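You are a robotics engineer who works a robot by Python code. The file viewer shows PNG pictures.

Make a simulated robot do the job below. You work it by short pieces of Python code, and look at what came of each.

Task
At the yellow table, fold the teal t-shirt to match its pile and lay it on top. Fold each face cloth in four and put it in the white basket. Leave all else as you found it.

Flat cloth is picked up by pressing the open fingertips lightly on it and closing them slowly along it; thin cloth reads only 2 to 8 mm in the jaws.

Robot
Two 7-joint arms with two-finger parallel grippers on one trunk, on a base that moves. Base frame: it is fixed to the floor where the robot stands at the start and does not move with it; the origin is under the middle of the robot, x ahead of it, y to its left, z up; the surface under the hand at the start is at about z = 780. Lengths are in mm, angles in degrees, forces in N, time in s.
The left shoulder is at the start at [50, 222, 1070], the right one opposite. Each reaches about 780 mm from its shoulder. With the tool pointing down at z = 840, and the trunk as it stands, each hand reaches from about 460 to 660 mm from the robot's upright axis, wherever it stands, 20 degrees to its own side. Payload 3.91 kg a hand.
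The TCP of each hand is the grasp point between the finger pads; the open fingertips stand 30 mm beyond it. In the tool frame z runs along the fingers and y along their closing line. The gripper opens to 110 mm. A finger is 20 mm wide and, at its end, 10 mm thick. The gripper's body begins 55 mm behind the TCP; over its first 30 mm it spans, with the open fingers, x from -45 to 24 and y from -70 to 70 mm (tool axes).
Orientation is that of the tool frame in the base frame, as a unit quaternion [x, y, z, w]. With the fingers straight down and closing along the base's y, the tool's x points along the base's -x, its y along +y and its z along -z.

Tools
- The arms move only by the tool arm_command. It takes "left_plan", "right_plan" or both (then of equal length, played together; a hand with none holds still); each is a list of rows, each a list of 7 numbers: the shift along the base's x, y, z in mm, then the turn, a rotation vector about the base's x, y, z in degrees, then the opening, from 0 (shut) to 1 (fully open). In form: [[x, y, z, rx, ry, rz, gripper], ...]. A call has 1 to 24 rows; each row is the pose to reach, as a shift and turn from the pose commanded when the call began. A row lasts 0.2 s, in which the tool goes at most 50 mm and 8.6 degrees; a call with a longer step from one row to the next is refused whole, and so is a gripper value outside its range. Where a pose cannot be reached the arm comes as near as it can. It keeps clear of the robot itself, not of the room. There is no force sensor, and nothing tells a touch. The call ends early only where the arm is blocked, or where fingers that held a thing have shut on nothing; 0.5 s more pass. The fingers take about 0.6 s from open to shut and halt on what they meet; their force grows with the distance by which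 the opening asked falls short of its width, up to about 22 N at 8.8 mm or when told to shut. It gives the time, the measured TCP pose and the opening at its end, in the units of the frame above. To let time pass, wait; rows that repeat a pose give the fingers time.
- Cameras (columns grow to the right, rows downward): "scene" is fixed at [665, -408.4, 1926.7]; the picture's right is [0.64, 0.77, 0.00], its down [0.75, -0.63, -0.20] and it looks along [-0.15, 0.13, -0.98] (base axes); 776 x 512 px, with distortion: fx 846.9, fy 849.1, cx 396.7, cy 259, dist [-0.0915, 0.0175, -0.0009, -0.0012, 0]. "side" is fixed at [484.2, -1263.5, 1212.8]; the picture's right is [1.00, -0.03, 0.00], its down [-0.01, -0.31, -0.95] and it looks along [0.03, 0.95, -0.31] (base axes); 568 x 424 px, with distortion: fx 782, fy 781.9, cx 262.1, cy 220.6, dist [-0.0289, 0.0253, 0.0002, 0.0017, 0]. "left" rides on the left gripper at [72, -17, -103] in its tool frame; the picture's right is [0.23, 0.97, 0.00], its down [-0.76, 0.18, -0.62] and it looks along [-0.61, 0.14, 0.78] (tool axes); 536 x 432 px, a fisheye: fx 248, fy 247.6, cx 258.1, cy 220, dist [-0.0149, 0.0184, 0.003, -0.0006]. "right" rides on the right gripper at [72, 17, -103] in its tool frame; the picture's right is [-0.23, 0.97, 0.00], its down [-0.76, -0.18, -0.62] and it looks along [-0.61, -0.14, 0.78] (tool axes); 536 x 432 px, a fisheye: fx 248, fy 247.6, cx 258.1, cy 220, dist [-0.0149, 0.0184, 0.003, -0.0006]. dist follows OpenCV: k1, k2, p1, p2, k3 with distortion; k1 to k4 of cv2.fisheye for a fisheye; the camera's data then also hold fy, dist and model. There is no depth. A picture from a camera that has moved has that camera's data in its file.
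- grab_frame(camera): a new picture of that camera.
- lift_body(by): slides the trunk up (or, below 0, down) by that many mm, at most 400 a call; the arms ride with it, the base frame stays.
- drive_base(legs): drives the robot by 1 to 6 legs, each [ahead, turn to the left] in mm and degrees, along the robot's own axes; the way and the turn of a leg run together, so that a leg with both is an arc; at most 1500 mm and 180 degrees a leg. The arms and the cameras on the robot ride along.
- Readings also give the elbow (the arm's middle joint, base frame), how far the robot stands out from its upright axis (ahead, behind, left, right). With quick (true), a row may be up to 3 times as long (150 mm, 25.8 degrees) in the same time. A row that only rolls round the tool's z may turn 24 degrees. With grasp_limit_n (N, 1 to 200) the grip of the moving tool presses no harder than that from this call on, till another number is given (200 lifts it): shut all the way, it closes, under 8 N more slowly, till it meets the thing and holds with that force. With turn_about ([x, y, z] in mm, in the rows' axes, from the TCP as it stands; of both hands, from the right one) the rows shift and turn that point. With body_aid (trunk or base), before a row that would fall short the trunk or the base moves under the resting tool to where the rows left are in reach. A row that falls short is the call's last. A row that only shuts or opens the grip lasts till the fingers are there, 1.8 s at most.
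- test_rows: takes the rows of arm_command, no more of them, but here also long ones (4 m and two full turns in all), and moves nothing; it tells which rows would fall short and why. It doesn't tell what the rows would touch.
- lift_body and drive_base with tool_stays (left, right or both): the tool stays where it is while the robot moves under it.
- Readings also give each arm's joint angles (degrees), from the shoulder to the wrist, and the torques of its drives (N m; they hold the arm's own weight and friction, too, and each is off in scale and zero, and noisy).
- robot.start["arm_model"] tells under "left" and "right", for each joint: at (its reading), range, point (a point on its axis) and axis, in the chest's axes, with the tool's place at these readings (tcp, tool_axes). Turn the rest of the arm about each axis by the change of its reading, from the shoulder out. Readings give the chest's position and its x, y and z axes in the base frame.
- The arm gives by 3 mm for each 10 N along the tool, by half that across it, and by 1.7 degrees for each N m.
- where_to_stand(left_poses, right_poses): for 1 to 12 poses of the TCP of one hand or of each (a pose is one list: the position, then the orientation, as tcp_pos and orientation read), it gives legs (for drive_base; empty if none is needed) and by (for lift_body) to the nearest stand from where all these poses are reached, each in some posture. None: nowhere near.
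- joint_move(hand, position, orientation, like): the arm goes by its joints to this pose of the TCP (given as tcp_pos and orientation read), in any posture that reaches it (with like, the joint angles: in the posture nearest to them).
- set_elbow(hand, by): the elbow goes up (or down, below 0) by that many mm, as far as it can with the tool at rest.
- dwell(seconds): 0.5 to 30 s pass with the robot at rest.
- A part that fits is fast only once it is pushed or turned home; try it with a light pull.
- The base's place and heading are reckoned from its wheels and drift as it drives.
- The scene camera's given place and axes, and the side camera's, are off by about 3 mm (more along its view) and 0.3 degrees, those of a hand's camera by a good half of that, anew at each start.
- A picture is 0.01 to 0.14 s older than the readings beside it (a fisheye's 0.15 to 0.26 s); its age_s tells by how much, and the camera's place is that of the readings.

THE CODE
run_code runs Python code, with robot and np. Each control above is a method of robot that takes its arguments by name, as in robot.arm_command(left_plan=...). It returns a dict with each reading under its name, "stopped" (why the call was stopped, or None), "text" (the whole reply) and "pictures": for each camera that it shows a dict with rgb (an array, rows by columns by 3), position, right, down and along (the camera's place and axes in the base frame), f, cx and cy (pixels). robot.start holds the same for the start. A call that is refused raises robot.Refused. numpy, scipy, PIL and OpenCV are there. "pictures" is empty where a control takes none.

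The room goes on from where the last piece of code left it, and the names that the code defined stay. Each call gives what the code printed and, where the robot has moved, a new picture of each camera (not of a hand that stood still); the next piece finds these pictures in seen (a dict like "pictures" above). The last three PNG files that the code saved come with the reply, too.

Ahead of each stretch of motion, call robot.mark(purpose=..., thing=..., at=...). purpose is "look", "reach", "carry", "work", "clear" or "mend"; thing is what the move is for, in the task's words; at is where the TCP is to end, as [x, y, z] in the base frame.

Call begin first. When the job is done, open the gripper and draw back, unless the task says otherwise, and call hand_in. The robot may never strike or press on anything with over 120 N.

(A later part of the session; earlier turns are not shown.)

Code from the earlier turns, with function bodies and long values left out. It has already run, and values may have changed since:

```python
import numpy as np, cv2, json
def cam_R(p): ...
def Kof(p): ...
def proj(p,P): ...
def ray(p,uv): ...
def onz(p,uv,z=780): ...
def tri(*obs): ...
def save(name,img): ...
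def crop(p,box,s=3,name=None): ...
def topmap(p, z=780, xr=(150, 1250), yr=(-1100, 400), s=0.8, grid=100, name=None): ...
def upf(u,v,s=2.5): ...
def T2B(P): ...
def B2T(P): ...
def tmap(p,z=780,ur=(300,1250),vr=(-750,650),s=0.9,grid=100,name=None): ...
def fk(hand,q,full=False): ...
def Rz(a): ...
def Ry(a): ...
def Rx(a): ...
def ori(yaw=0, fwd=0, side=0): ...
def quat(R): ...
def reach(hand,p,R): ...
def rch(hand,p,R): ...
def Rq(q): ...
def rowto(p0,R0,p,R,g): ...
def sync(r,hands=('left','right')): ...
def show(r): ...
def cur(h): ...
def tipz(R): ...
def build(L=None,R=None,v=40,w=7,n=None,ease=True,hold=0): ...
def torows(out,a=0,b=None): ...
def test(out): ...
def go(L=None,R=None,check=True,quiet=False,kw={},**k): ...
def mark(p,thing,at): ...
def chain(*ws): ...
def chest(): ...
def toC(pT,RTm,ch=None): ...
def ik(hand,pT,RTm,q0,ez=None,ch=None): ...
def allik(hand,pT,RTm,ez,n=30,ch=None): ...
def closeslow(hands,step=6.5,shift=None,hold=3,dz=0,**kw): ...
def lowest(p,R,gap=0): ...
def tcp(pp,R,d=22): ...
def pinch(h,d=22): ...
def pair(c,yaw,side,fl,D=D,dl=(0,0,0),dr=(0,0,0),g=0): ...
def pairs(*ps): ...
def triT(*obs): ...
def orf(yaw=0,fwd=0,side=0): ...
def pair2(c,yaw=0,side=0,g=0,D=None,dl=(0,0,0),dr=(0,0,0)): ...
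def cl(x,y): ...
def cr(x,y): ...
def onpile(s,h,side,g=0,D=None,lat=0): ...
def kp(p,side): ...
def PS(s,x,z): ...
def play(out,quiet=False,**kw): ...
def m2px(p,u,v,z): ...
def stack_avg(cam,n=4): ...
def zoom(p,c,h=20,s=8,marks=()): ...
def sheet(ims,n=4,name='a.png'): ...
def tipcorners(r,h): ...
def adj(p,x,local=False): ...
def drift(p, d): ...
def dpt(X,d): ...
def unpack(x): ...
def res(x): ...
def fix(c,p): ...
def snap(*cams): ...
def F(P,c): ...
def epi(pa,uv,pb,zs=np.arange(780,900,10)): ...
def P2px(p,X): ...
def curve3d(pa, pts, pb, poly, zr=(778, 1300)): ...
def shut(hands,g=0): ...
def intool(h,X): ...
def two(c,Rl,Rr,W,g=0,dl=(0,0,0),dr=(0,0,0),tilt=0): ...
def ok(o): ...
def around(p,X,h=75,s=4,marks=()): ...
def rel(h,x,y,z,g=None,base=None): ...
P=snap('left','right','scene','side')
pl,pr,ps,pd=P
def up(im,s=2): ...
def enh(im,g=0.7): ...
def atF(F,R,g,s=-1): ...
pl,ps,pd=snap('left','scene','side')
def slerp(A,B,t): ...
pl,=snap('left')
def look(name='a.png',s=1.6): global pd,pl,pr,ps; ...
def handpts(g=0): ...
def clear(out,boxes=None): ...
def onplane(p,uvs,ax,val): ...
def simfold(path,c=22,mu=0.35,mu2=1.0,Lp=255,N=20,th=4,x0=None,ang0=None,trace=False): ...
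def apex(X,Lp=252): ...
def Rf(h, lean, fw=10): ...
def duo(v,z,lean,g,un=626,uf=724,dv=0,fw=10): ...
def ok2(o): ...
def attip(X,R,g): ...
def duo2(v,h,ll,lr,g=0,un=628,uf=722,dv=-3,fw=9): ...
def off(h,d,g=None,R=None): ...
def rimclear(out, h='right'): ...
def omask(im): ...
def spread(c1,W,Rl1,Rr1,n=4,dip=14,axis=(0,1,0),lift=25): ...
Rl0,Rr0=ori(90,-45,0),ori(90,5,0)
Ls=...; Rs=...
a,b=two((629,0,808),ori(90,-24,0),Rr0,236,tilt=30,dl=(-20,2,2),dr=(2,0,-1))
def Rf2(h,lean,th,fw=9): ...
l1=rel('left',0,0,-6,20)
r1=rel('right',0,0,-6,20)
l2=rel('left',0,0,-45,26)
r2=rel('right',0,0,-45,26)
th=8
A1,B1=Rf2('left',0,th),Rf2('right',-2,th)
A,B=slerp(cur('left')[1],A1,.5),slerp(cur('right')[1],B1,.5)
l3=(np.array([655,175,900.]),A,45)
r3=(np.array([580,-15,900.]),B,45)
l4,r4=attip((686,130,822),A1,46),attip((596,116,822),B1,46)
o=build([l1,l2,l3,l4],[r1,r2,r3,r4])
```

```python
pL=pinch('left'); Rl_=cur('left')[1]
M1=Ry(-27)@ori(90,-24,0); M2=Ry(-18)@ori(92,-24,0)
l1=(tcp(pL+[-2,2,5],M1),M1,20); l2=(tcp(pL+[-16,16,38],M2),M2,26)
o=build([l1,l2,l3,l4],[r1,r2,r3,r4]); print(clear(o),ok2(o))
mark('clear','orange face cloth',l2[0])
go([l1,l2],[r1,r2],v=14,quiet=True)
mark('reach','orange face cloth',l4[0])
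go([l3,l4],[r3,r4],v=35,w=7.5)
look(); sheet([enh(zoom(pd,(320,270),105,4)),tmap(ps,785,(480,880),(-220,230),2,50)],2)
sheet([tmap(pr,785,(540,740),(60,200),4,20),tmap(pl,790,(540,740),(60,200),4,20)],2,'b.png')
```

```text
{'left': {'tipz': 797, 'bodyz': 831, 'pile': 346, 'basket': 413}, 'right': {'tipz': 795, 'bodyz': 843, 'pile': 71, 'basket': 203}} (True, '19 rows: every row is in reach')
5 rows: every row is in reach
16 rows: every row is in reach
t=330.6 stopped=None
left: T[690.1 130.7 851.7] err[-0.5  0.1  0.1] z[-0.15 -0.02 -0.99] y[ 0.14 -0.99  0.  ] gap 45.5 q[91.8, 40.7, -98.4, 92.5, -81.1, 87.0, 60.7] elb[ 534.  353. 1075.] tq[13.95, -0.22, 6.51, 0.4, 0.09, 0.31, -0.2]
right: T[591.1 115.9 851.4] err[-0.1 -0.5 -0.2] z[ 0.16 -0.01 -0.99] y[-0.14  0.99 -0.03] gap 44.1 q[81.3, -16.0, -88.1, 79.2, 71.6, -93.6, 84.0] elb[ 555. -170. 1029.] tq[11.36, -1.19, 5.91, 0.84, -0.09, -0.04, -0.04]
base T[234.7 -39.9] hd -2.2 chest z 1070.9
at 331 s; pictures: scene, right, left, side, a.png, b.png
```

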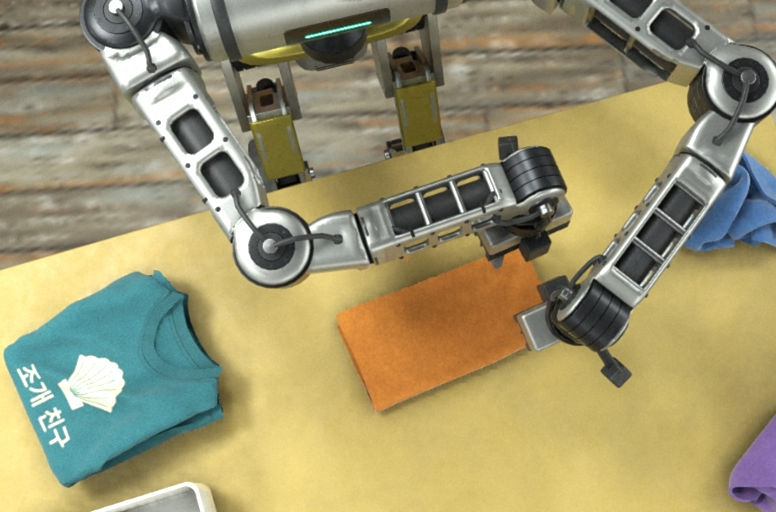

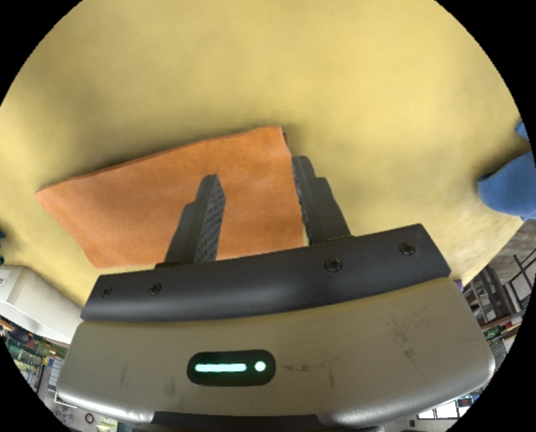

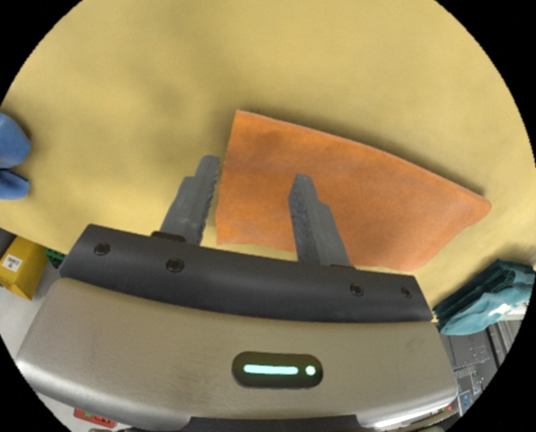

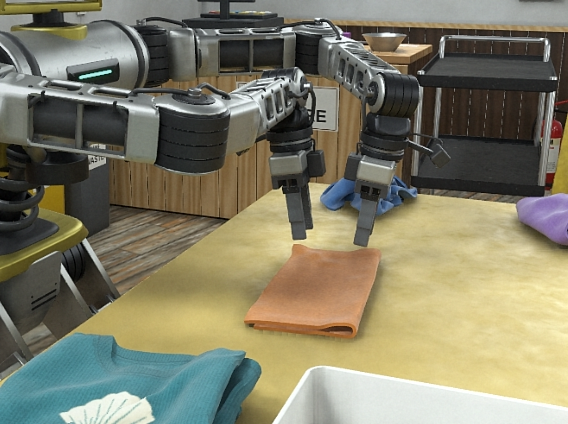

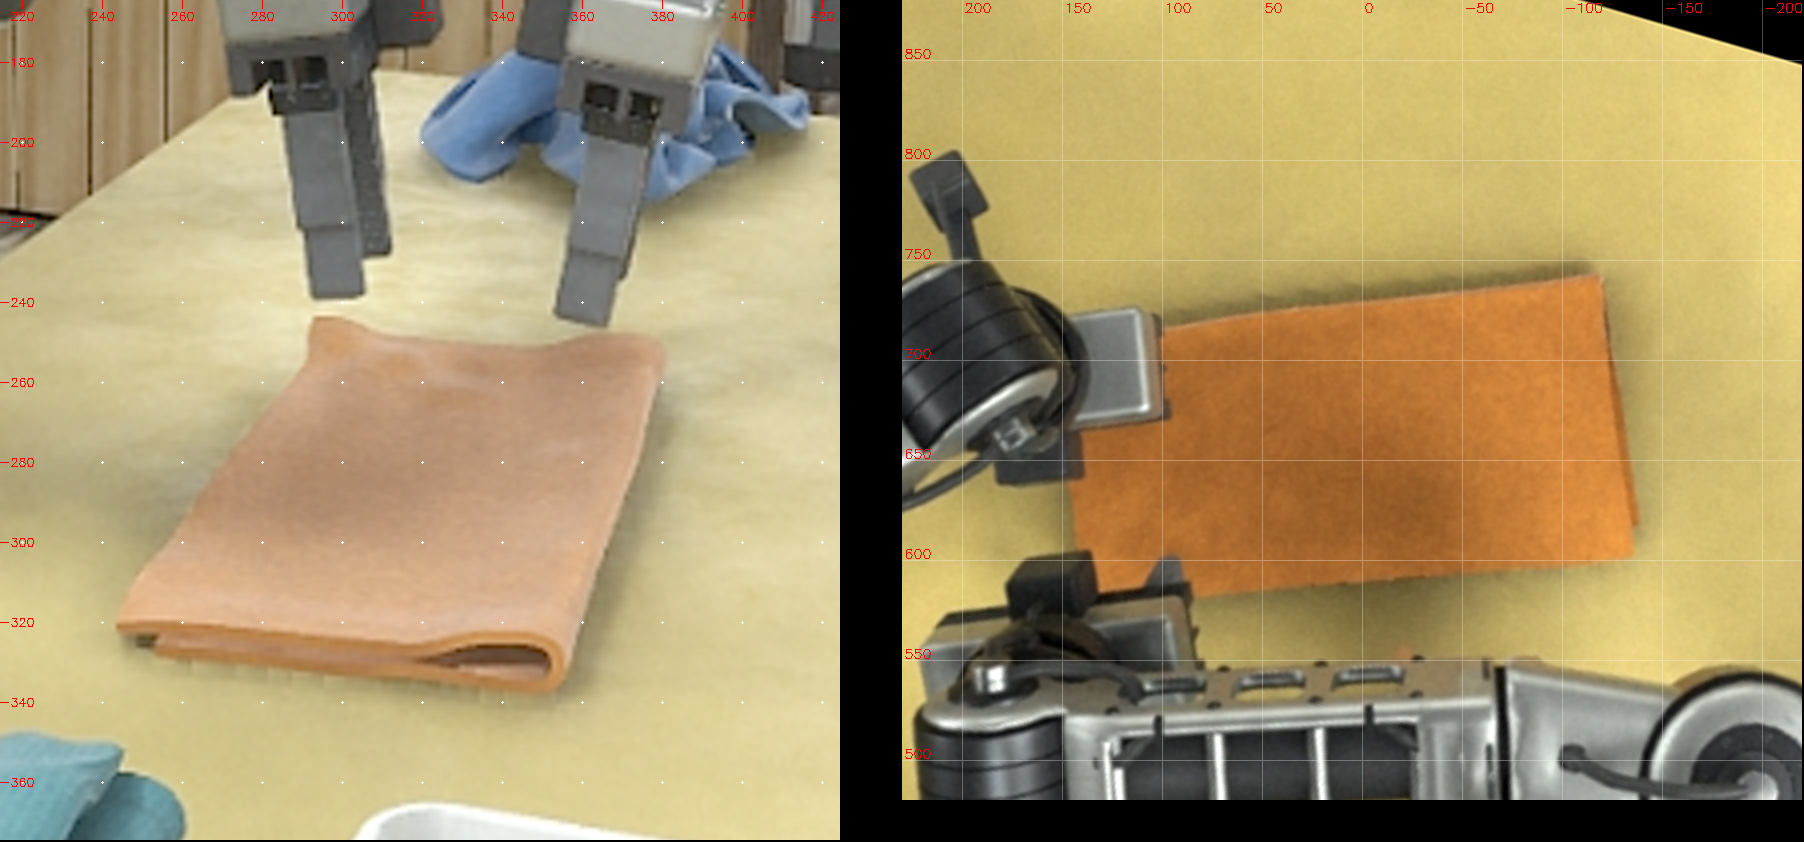

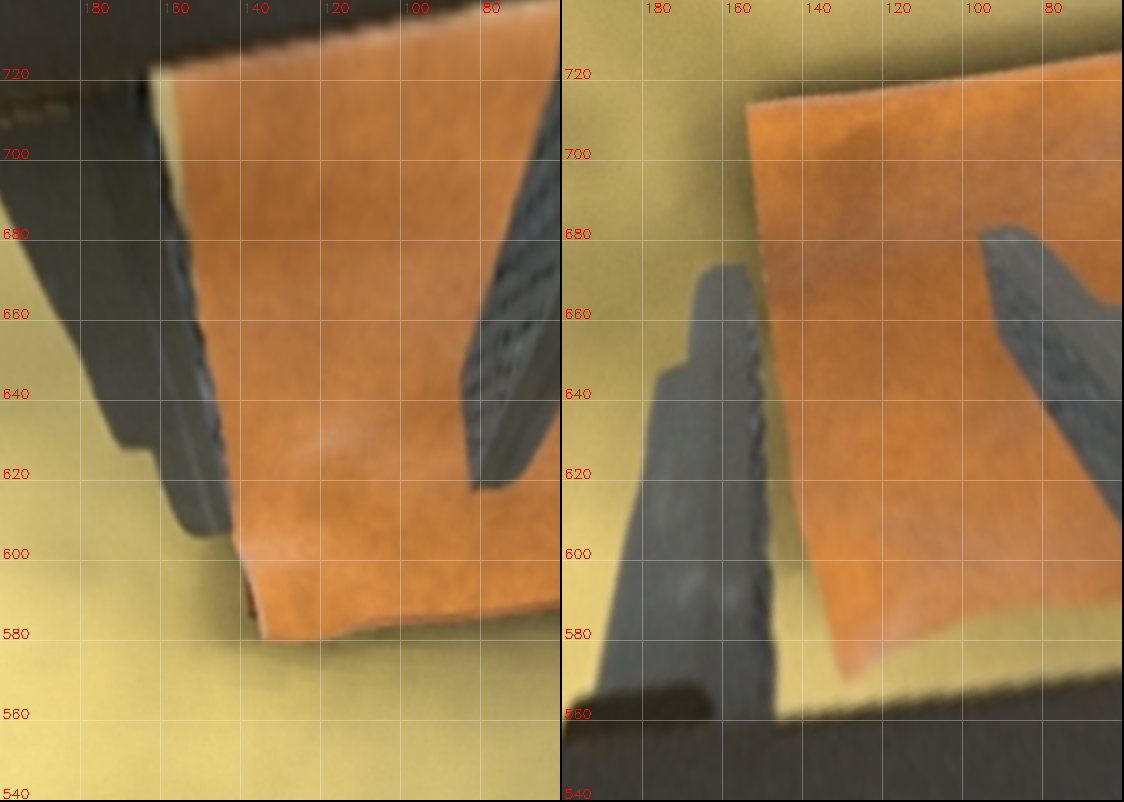

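```python
th=7.5; eu=Rz(th)[:,0]; ev=Rz(th)[:,1]
A1,B1=Rf2('left',0,th),Rf2('right',0,th)
PL,PR=np.array([692,123,786.3]),np.array([602,111.5,785.3])
go([attip(PL,A1,47)],[attip(PR,B1,47)],v=12,quiet=True)
closeslow(['left','right'],hold=0)
mark('work','orange face cloth',PL-17*ev+[0,0,70])
go([attip(PL-17*ev+[0,0,39],A1,0)],[attip(PR-17*ev+[0,0,40],B1,0)],v=14)
look(); sheet([enh(zoom(pr,(250,170),70,5)),enh(zoom(pl,(265,170),70,5))],2,'b.png'); sheet([enh(zoom(pd,(320,270),85,5)),tmap(ps,785,(480,880),(-220,230),2,50)],2)
```

```text
5 rows: every row is in reach
t=335.9 stopped=None
left: T[696.3 123.1 819.7] err[-0.3 -0.5  3.8] z[-0.16 -0.03 -0.99] y[ 0.13 -0.99  0.  ] gap 9.0 q[88.1, 38.2, -99.3, 89.0, -83.2, 83.9, 59.2] elb[ 541.  342. 1060.] tq[10.93, -0.61, 4.2, -0.47, -0.55, 0.0, -0.11]
right: T[597.6 110.5 817.3] err[ 0.2 -0.4  2.4] z[ 0.16  0.02 -0.99] y[-0.13  0.99 -0.  ] gap 9.3 q[78.1, -13.7, -91.4, 79.5, 68.9, -88.4, 84.5] elb[ 555. -181. 1012.] tq[9.35, -2.04, 4.31, 1.61, 0.56, 0.09, -0.13]
base T[234.7 -39.9] hd -2.2 chest z 1071.0
5 rows: every row is in reach
t=337.4 stopped=None
left: T[698.3 107.  855.3] err[-0.5  0.3  0.4] z[-0.16 -0.02 -0.99] y[ 0.13 -0.99  0.  ] gap 7.8 q[91.4, 36.2, -97.2, 89.1, -80.7, 87.8, 61.5] elb[ 546.  334. 1074.] tq[15.39, -0.12, 7.21, 0.34, 0.03, 0.35, -0.13]
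right: T[599.3  93.9 855. ] err[-0.3 -0.1  0.1] z[ 0.16  0.02 -0.99] y[-0.13  0.99  0.  ] gap 8.7 q[81.4, -10.4, -87.3, 84.6, 71.9, -92.6, 84.8] elb[ 562. -199. 1028.] tq[11.97, -1.29, 6.22, 0.68, 0.12, 0.0, -0.15]
base T[234.7 -39.9] hd -2.2 chest z 1070.9
at 337 s; pictures: scene, right, left, side, b.png, a.png
```

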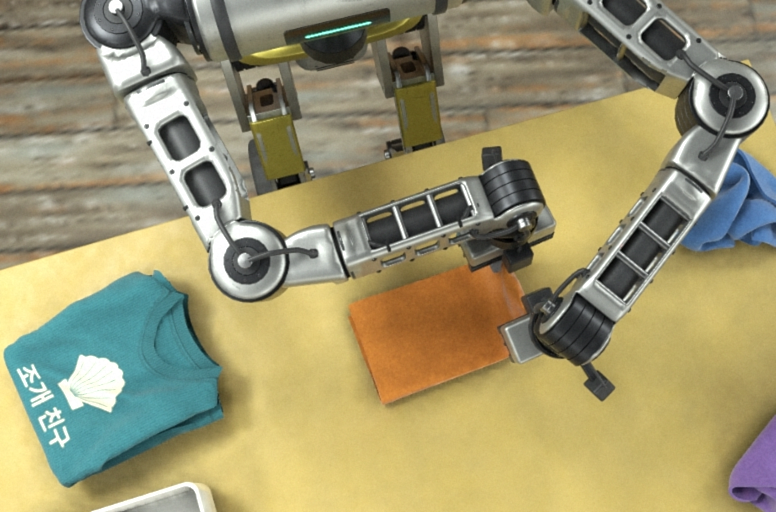

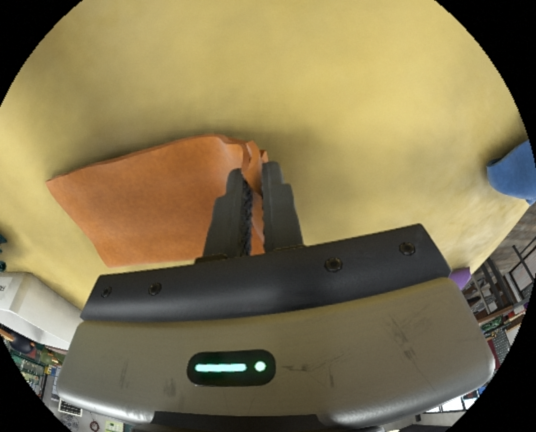

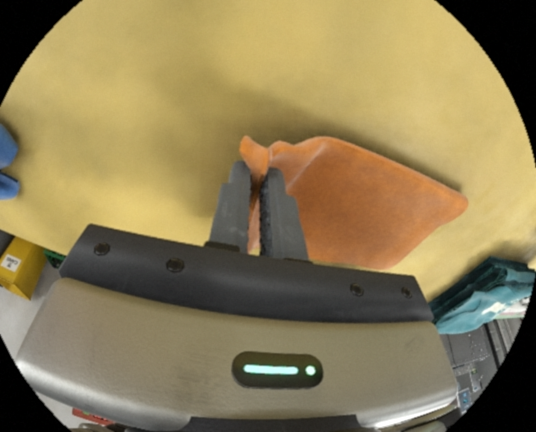

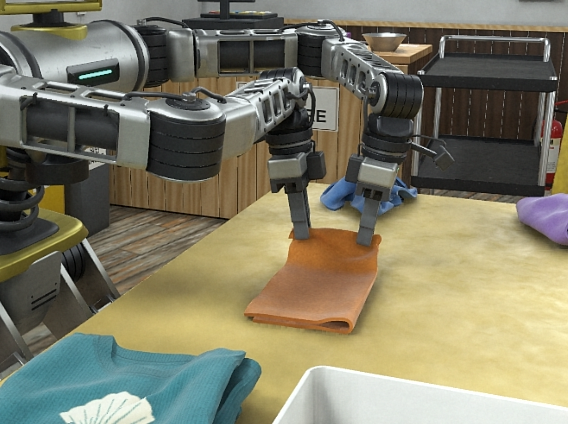

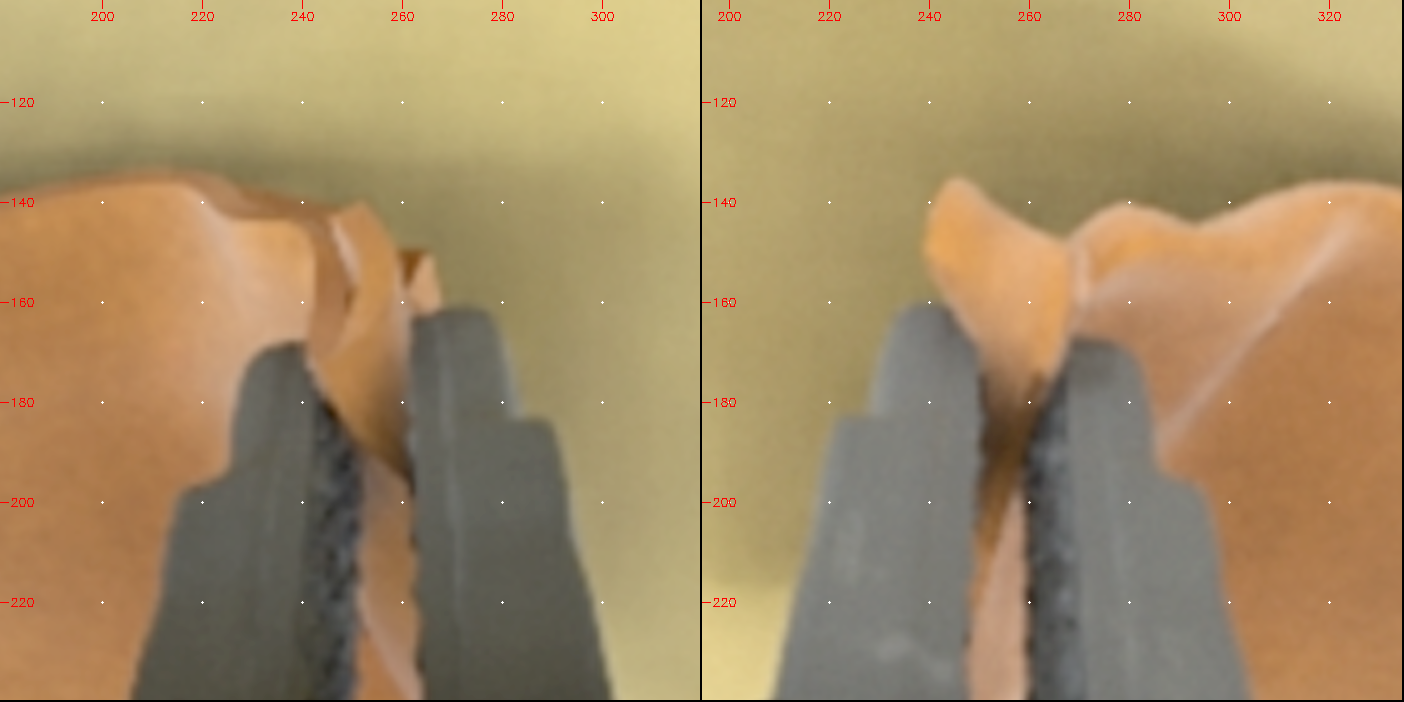

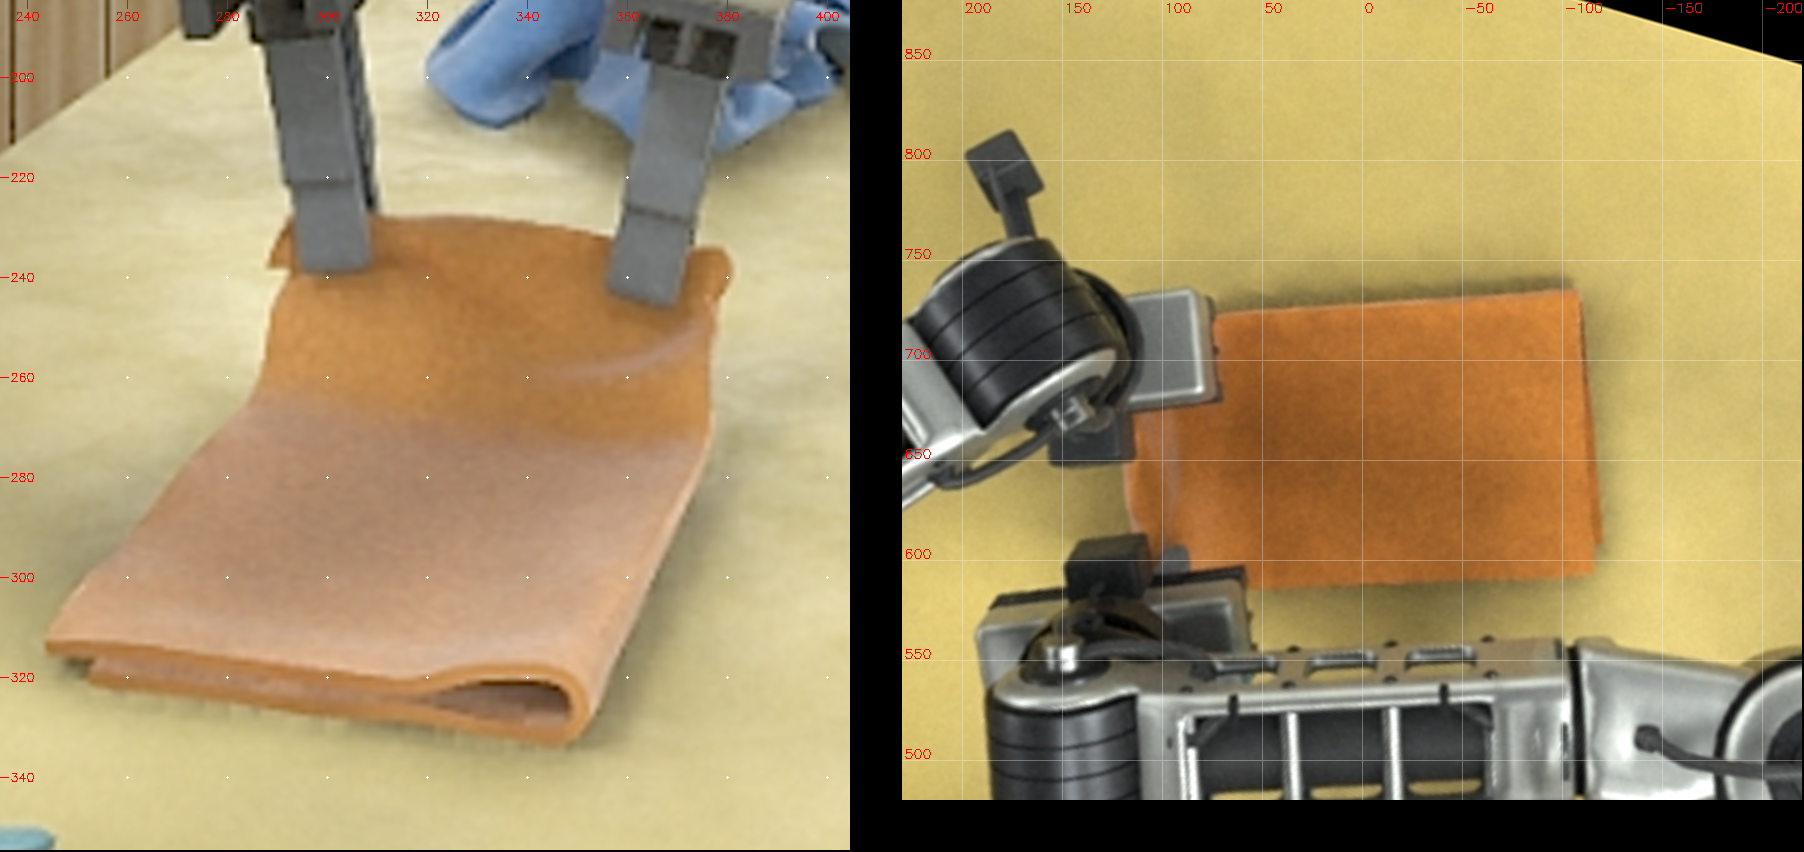

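```python
def fold2path(EL,ER,th1,h_end=35):
    # EL,ER: final pinch xy; interpolates from the present pinches
    p0,q0=pinch('left'),pinch('right'); th0=np.degrees(np.arctan2(*(p0-q0)[1::-1])); Ls,Rs=[],[]
    for t,h,ll,lr in [(.24,92,2,2),(.51,108,8,10),(.78,80,14,20),(1,h_end,18,28)]:
        a=p0[:2]+(np.array(EL)-p0[:2])*t; b=q0[:2]+(np.array(ER)-q0[:2])*t; tt=th0+(th1-th0)*t
        A,B=Rf2('left',ll,tt),Rf2('right',lr,tt)
        Ls.append((tcp((*a,780+h),A),A,0)); Rs.append((tcp((*b,780+h),B),B,0))
    return Ls,Rs
Ls,Rs=fold2path((711,-64),(620,-72),4.5)
o=build(Ls,Rs,v=20,w=4); print(clear(o))
mark('work','orange face cloth',Ls[-1][0])
go(Ls,Rs,v=20,w=4)
look(); sheet([enh(zoom(pr,(260,160),100,4)),enh(zoom(pl,(255,160),100,4))],2,'b.png')
```

```text
{'left': {'tipz': 803, 'bodyz': 862, 'pile': 126, 'basket': 184}, 'right': {'tipz': 802, 'bodyz': 846, 'pile': 96, 'basket': 186}}
13 rows: every row is in reach
t=340.6 stopped=None
left: T[714.1 -70.5 837.8] err[-0.8 -0.1  2.1] z[-0.18  0.29 -0.94] y[ 0.08 -0.95 -0.31] gap 7.8 q[89.6, -10.1, -104.1, 45.5, -81.0, 99.7, 62.7] elb[ 576.  101. 1064.] tq[13.81, -0.14, 3.8, -0.38, -0.2, 0.09, -0.12]
right: T[617.  -82.9 834.8] err[-0.4 -0.4  0.6] z[ 0.12  0.47 -0.87] y[-0.07  0.88  0.47] gap 8.4 q[63.7, 38.5, -74.3, 116.9, 73.1, -68.7, 69.9] elb[ 490. -440.  968.] tq[10.25, 0.86, 5.13, 2.06, 0.07, 0.64, -0.08]
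base T[234.7 -39.9] hd -2.2 chest z 1071.2
at 341 s; pictures: scene, right, left, side, b.png
```

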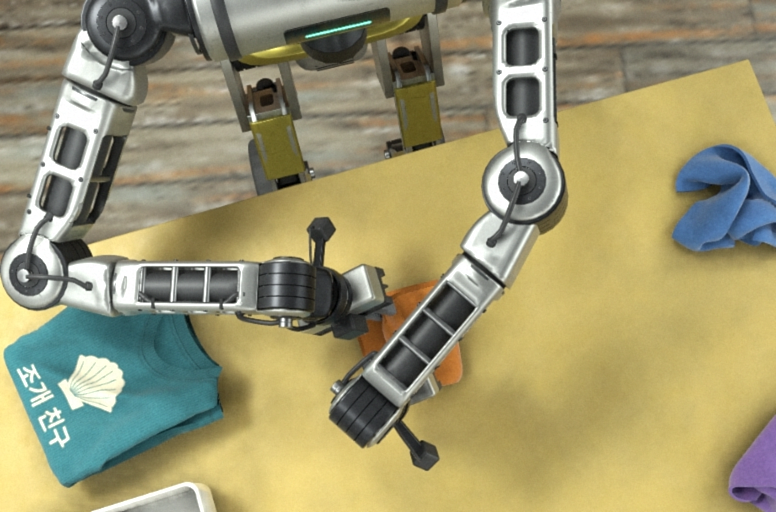

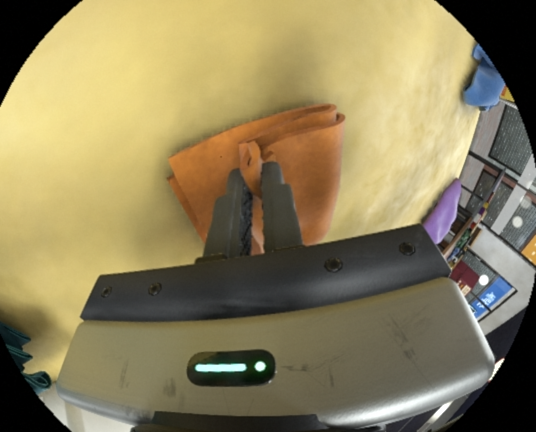

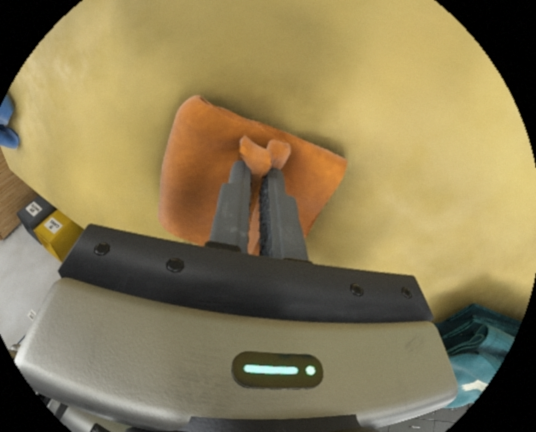

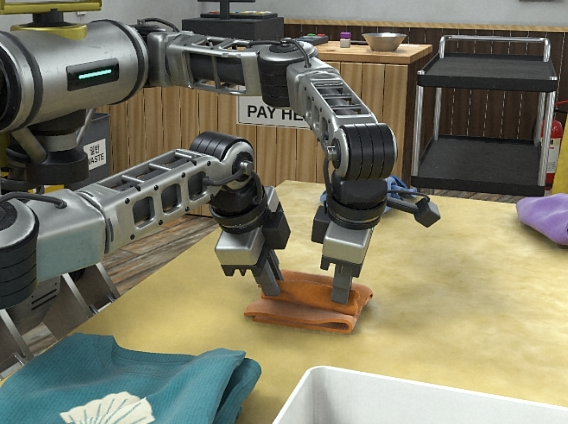

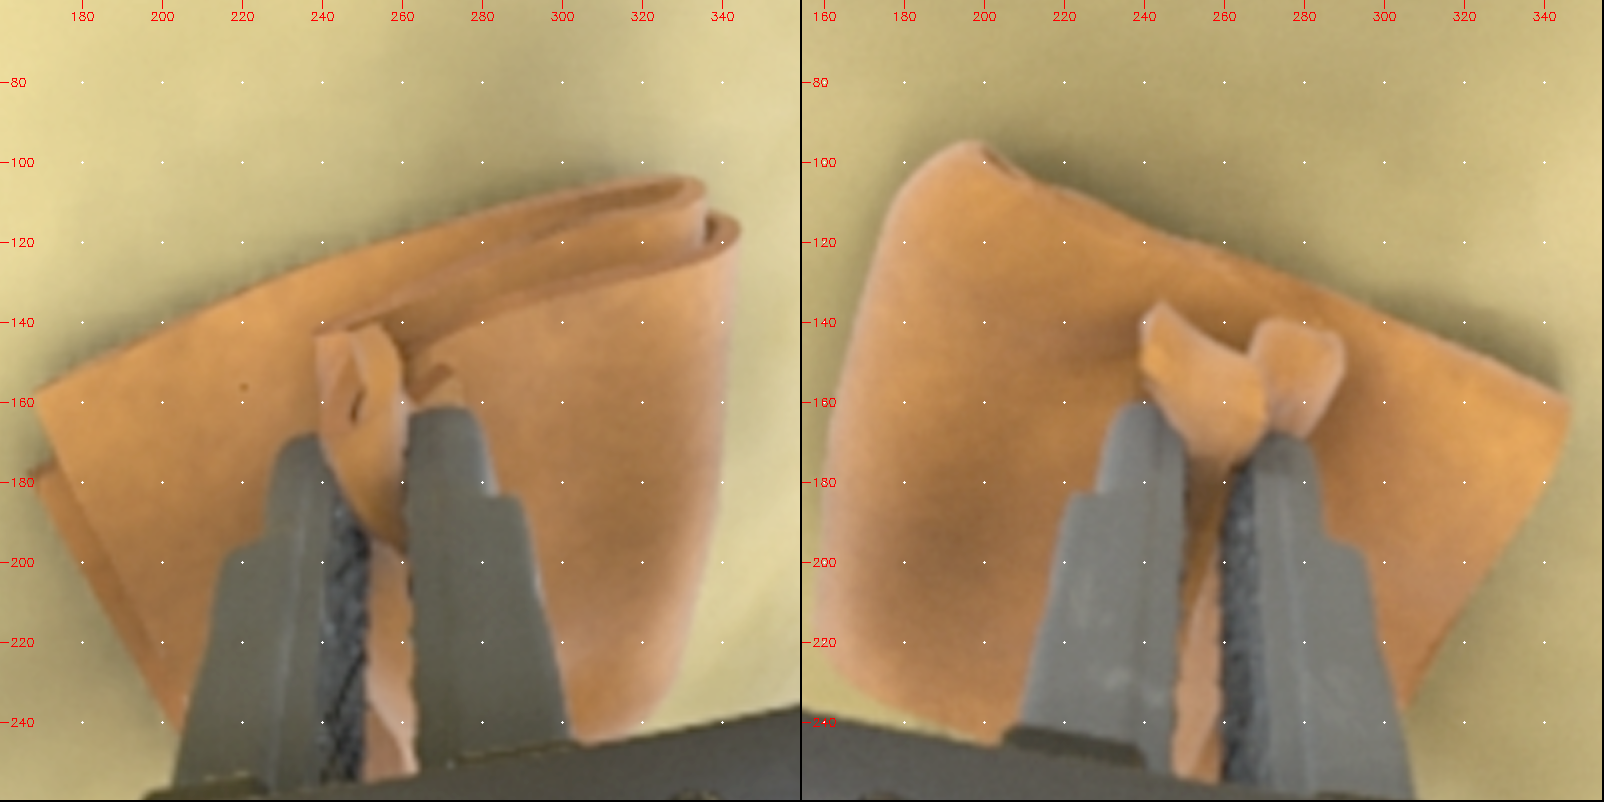

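```python
save('a.png',enh(zoom(ps,(730,200),62,10),0.8))
save('b.png',enh(zoom(P[3],(370,195),56,12),0.8))
```

```text
at 341 s; pictures: a.png, b.png
```

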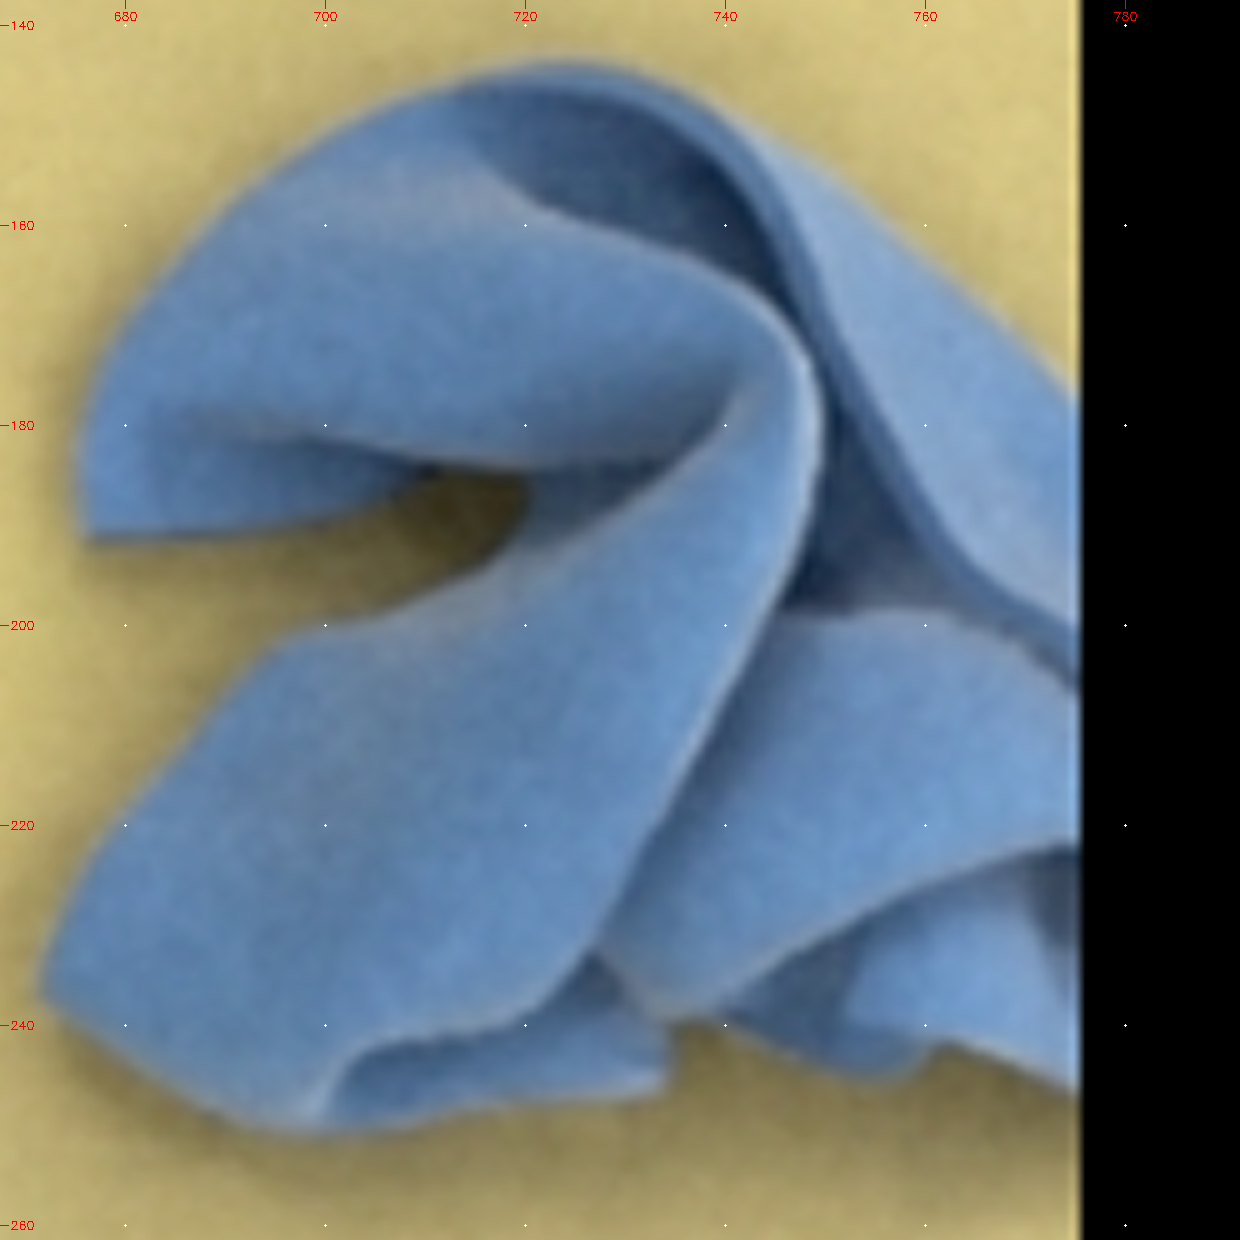

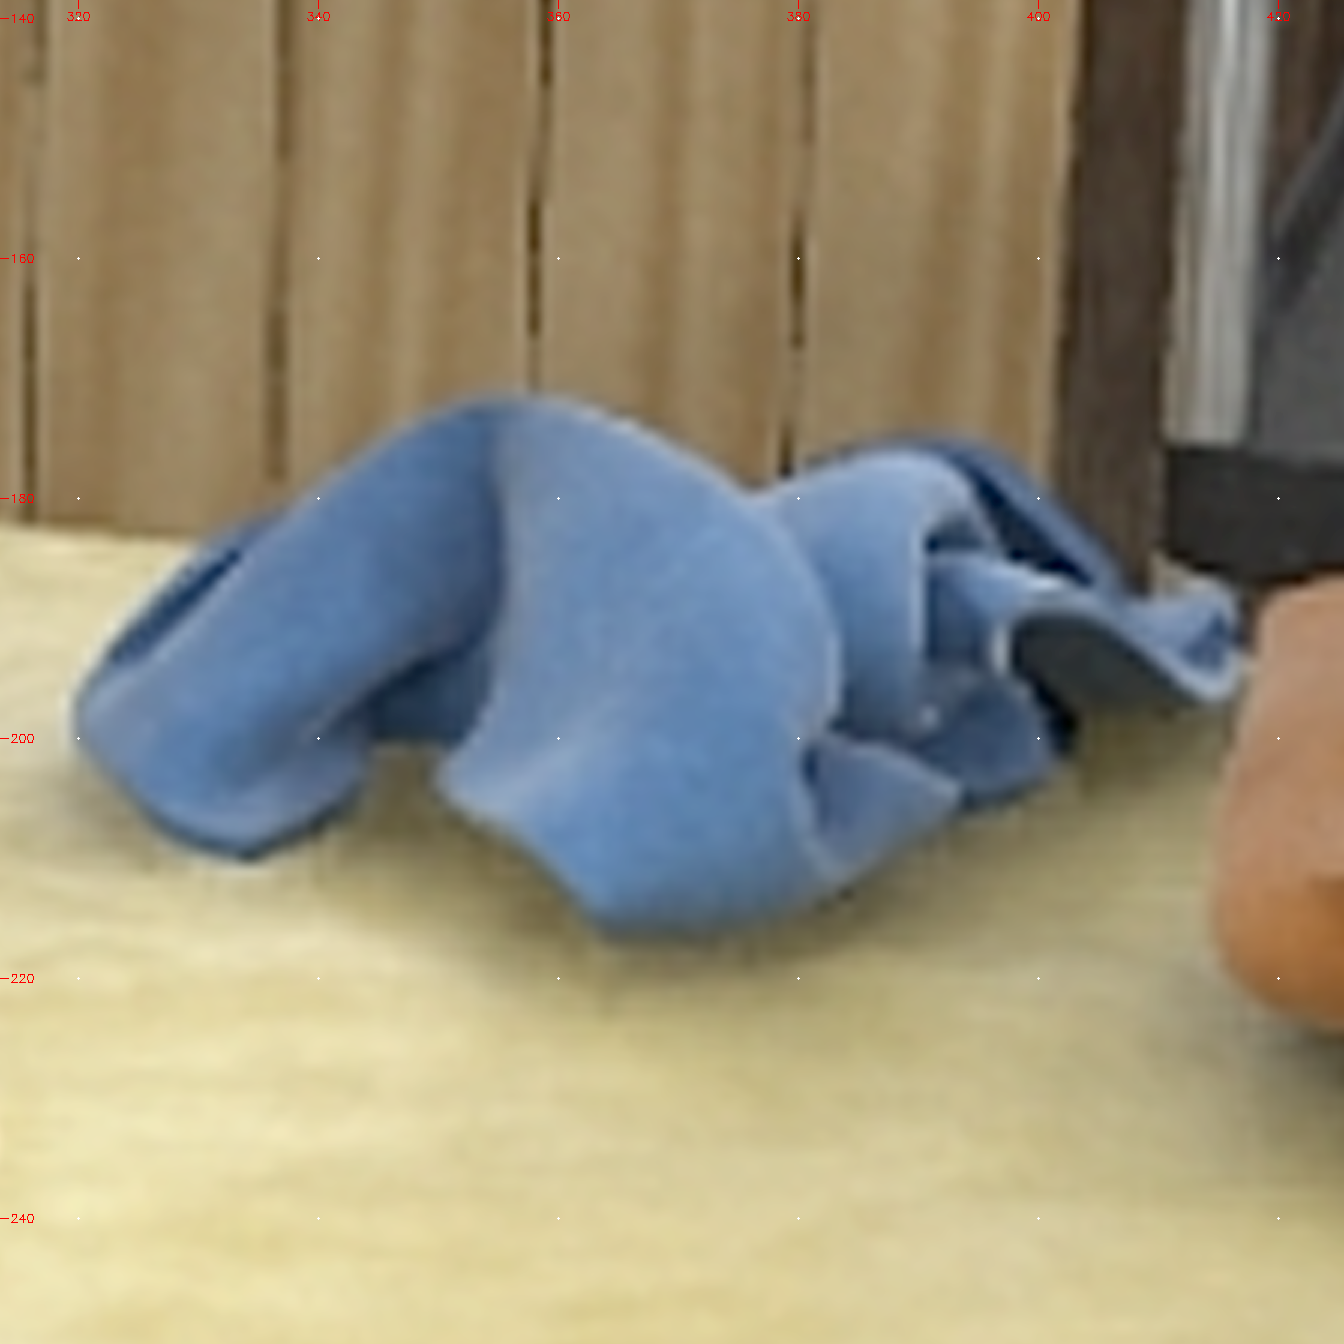

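```python
def release2(th,Lend,Rend):
    ev=Rz(th)[:,1]; Z=np.array([0,0,1.])
    Ls=[off('left',-5*ev+3*Z,26),off('left',-16*ev+14*Z,34),off('left',-22*ev+47*Z,36)]
    Rs=[off('right',-6*ev+2*Z,26),off('right',-20*ev+13*Z,34),off('right',-32*ev+46*Z,36)]
    go(Ls,Rs,v=10,quiet=True)
mark('clear','orange face cloth',cur('left')[0]+[0,-22,47])
release2(4.5,None,None)
A=ori(140,-8,0); B=ori(4,6,0)
Ls=[((700,60,945),slerp(cur('left')[1],A,.35),40),((590,440,935),A,40)]
Rs=[((635,-112,890),slerp(cur('right')[1],B,.5),52),attip((664,-78,845),B,64)]
mark('reach','orange face cloth',Rs[-1][0])
go(Ls,Rs,v=42)
look(); sheet([enh(zoom(pd,(310,290),75,6)),tmap(pr,800,(560,780),(-170,60),3.5,20)],2); save('b.png',enh(crop(pl,(100,0,420,250),4),0.8))
```

```text
8 rows: every row is in reach
15 rows: every row is in reach
t=345.9 stopped=None
left: T[589.3 440.4 935.3] err[-0.7  0.4  0.3] z[ 0.11 -0.09 -0.99] y[-0.64 -0.76  0.  ] gap 38.6 q[101.9, 96.4, -90.8, 102.9, -84.5, 94.1, -31.0] elb[ 286.  480. 1068.] tq[4.91, -2.79, 6.51, 0.1, -0.02, 0.11, -0.13]
right: T[661.  -78.5 875.3] err[ 0.1 -0.3  0.5] z[ 0.11  0.01 -0.99] y[-0.07  1.   -0.  ] gap 64.1 q[81.7, 19.7, -81.6, 99.3, 77.3, -95.0, 72.0] elb[ 556. -353. 1033.] tq[12.56, 0.1, 6.0, 1.0, -0.06, 0.12, -0.07]
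base T[234.7 -39.9] hd -2.2 chest z 1070.9
at 346 s; pictures: scene, right, left, side, a.png, b.png
```

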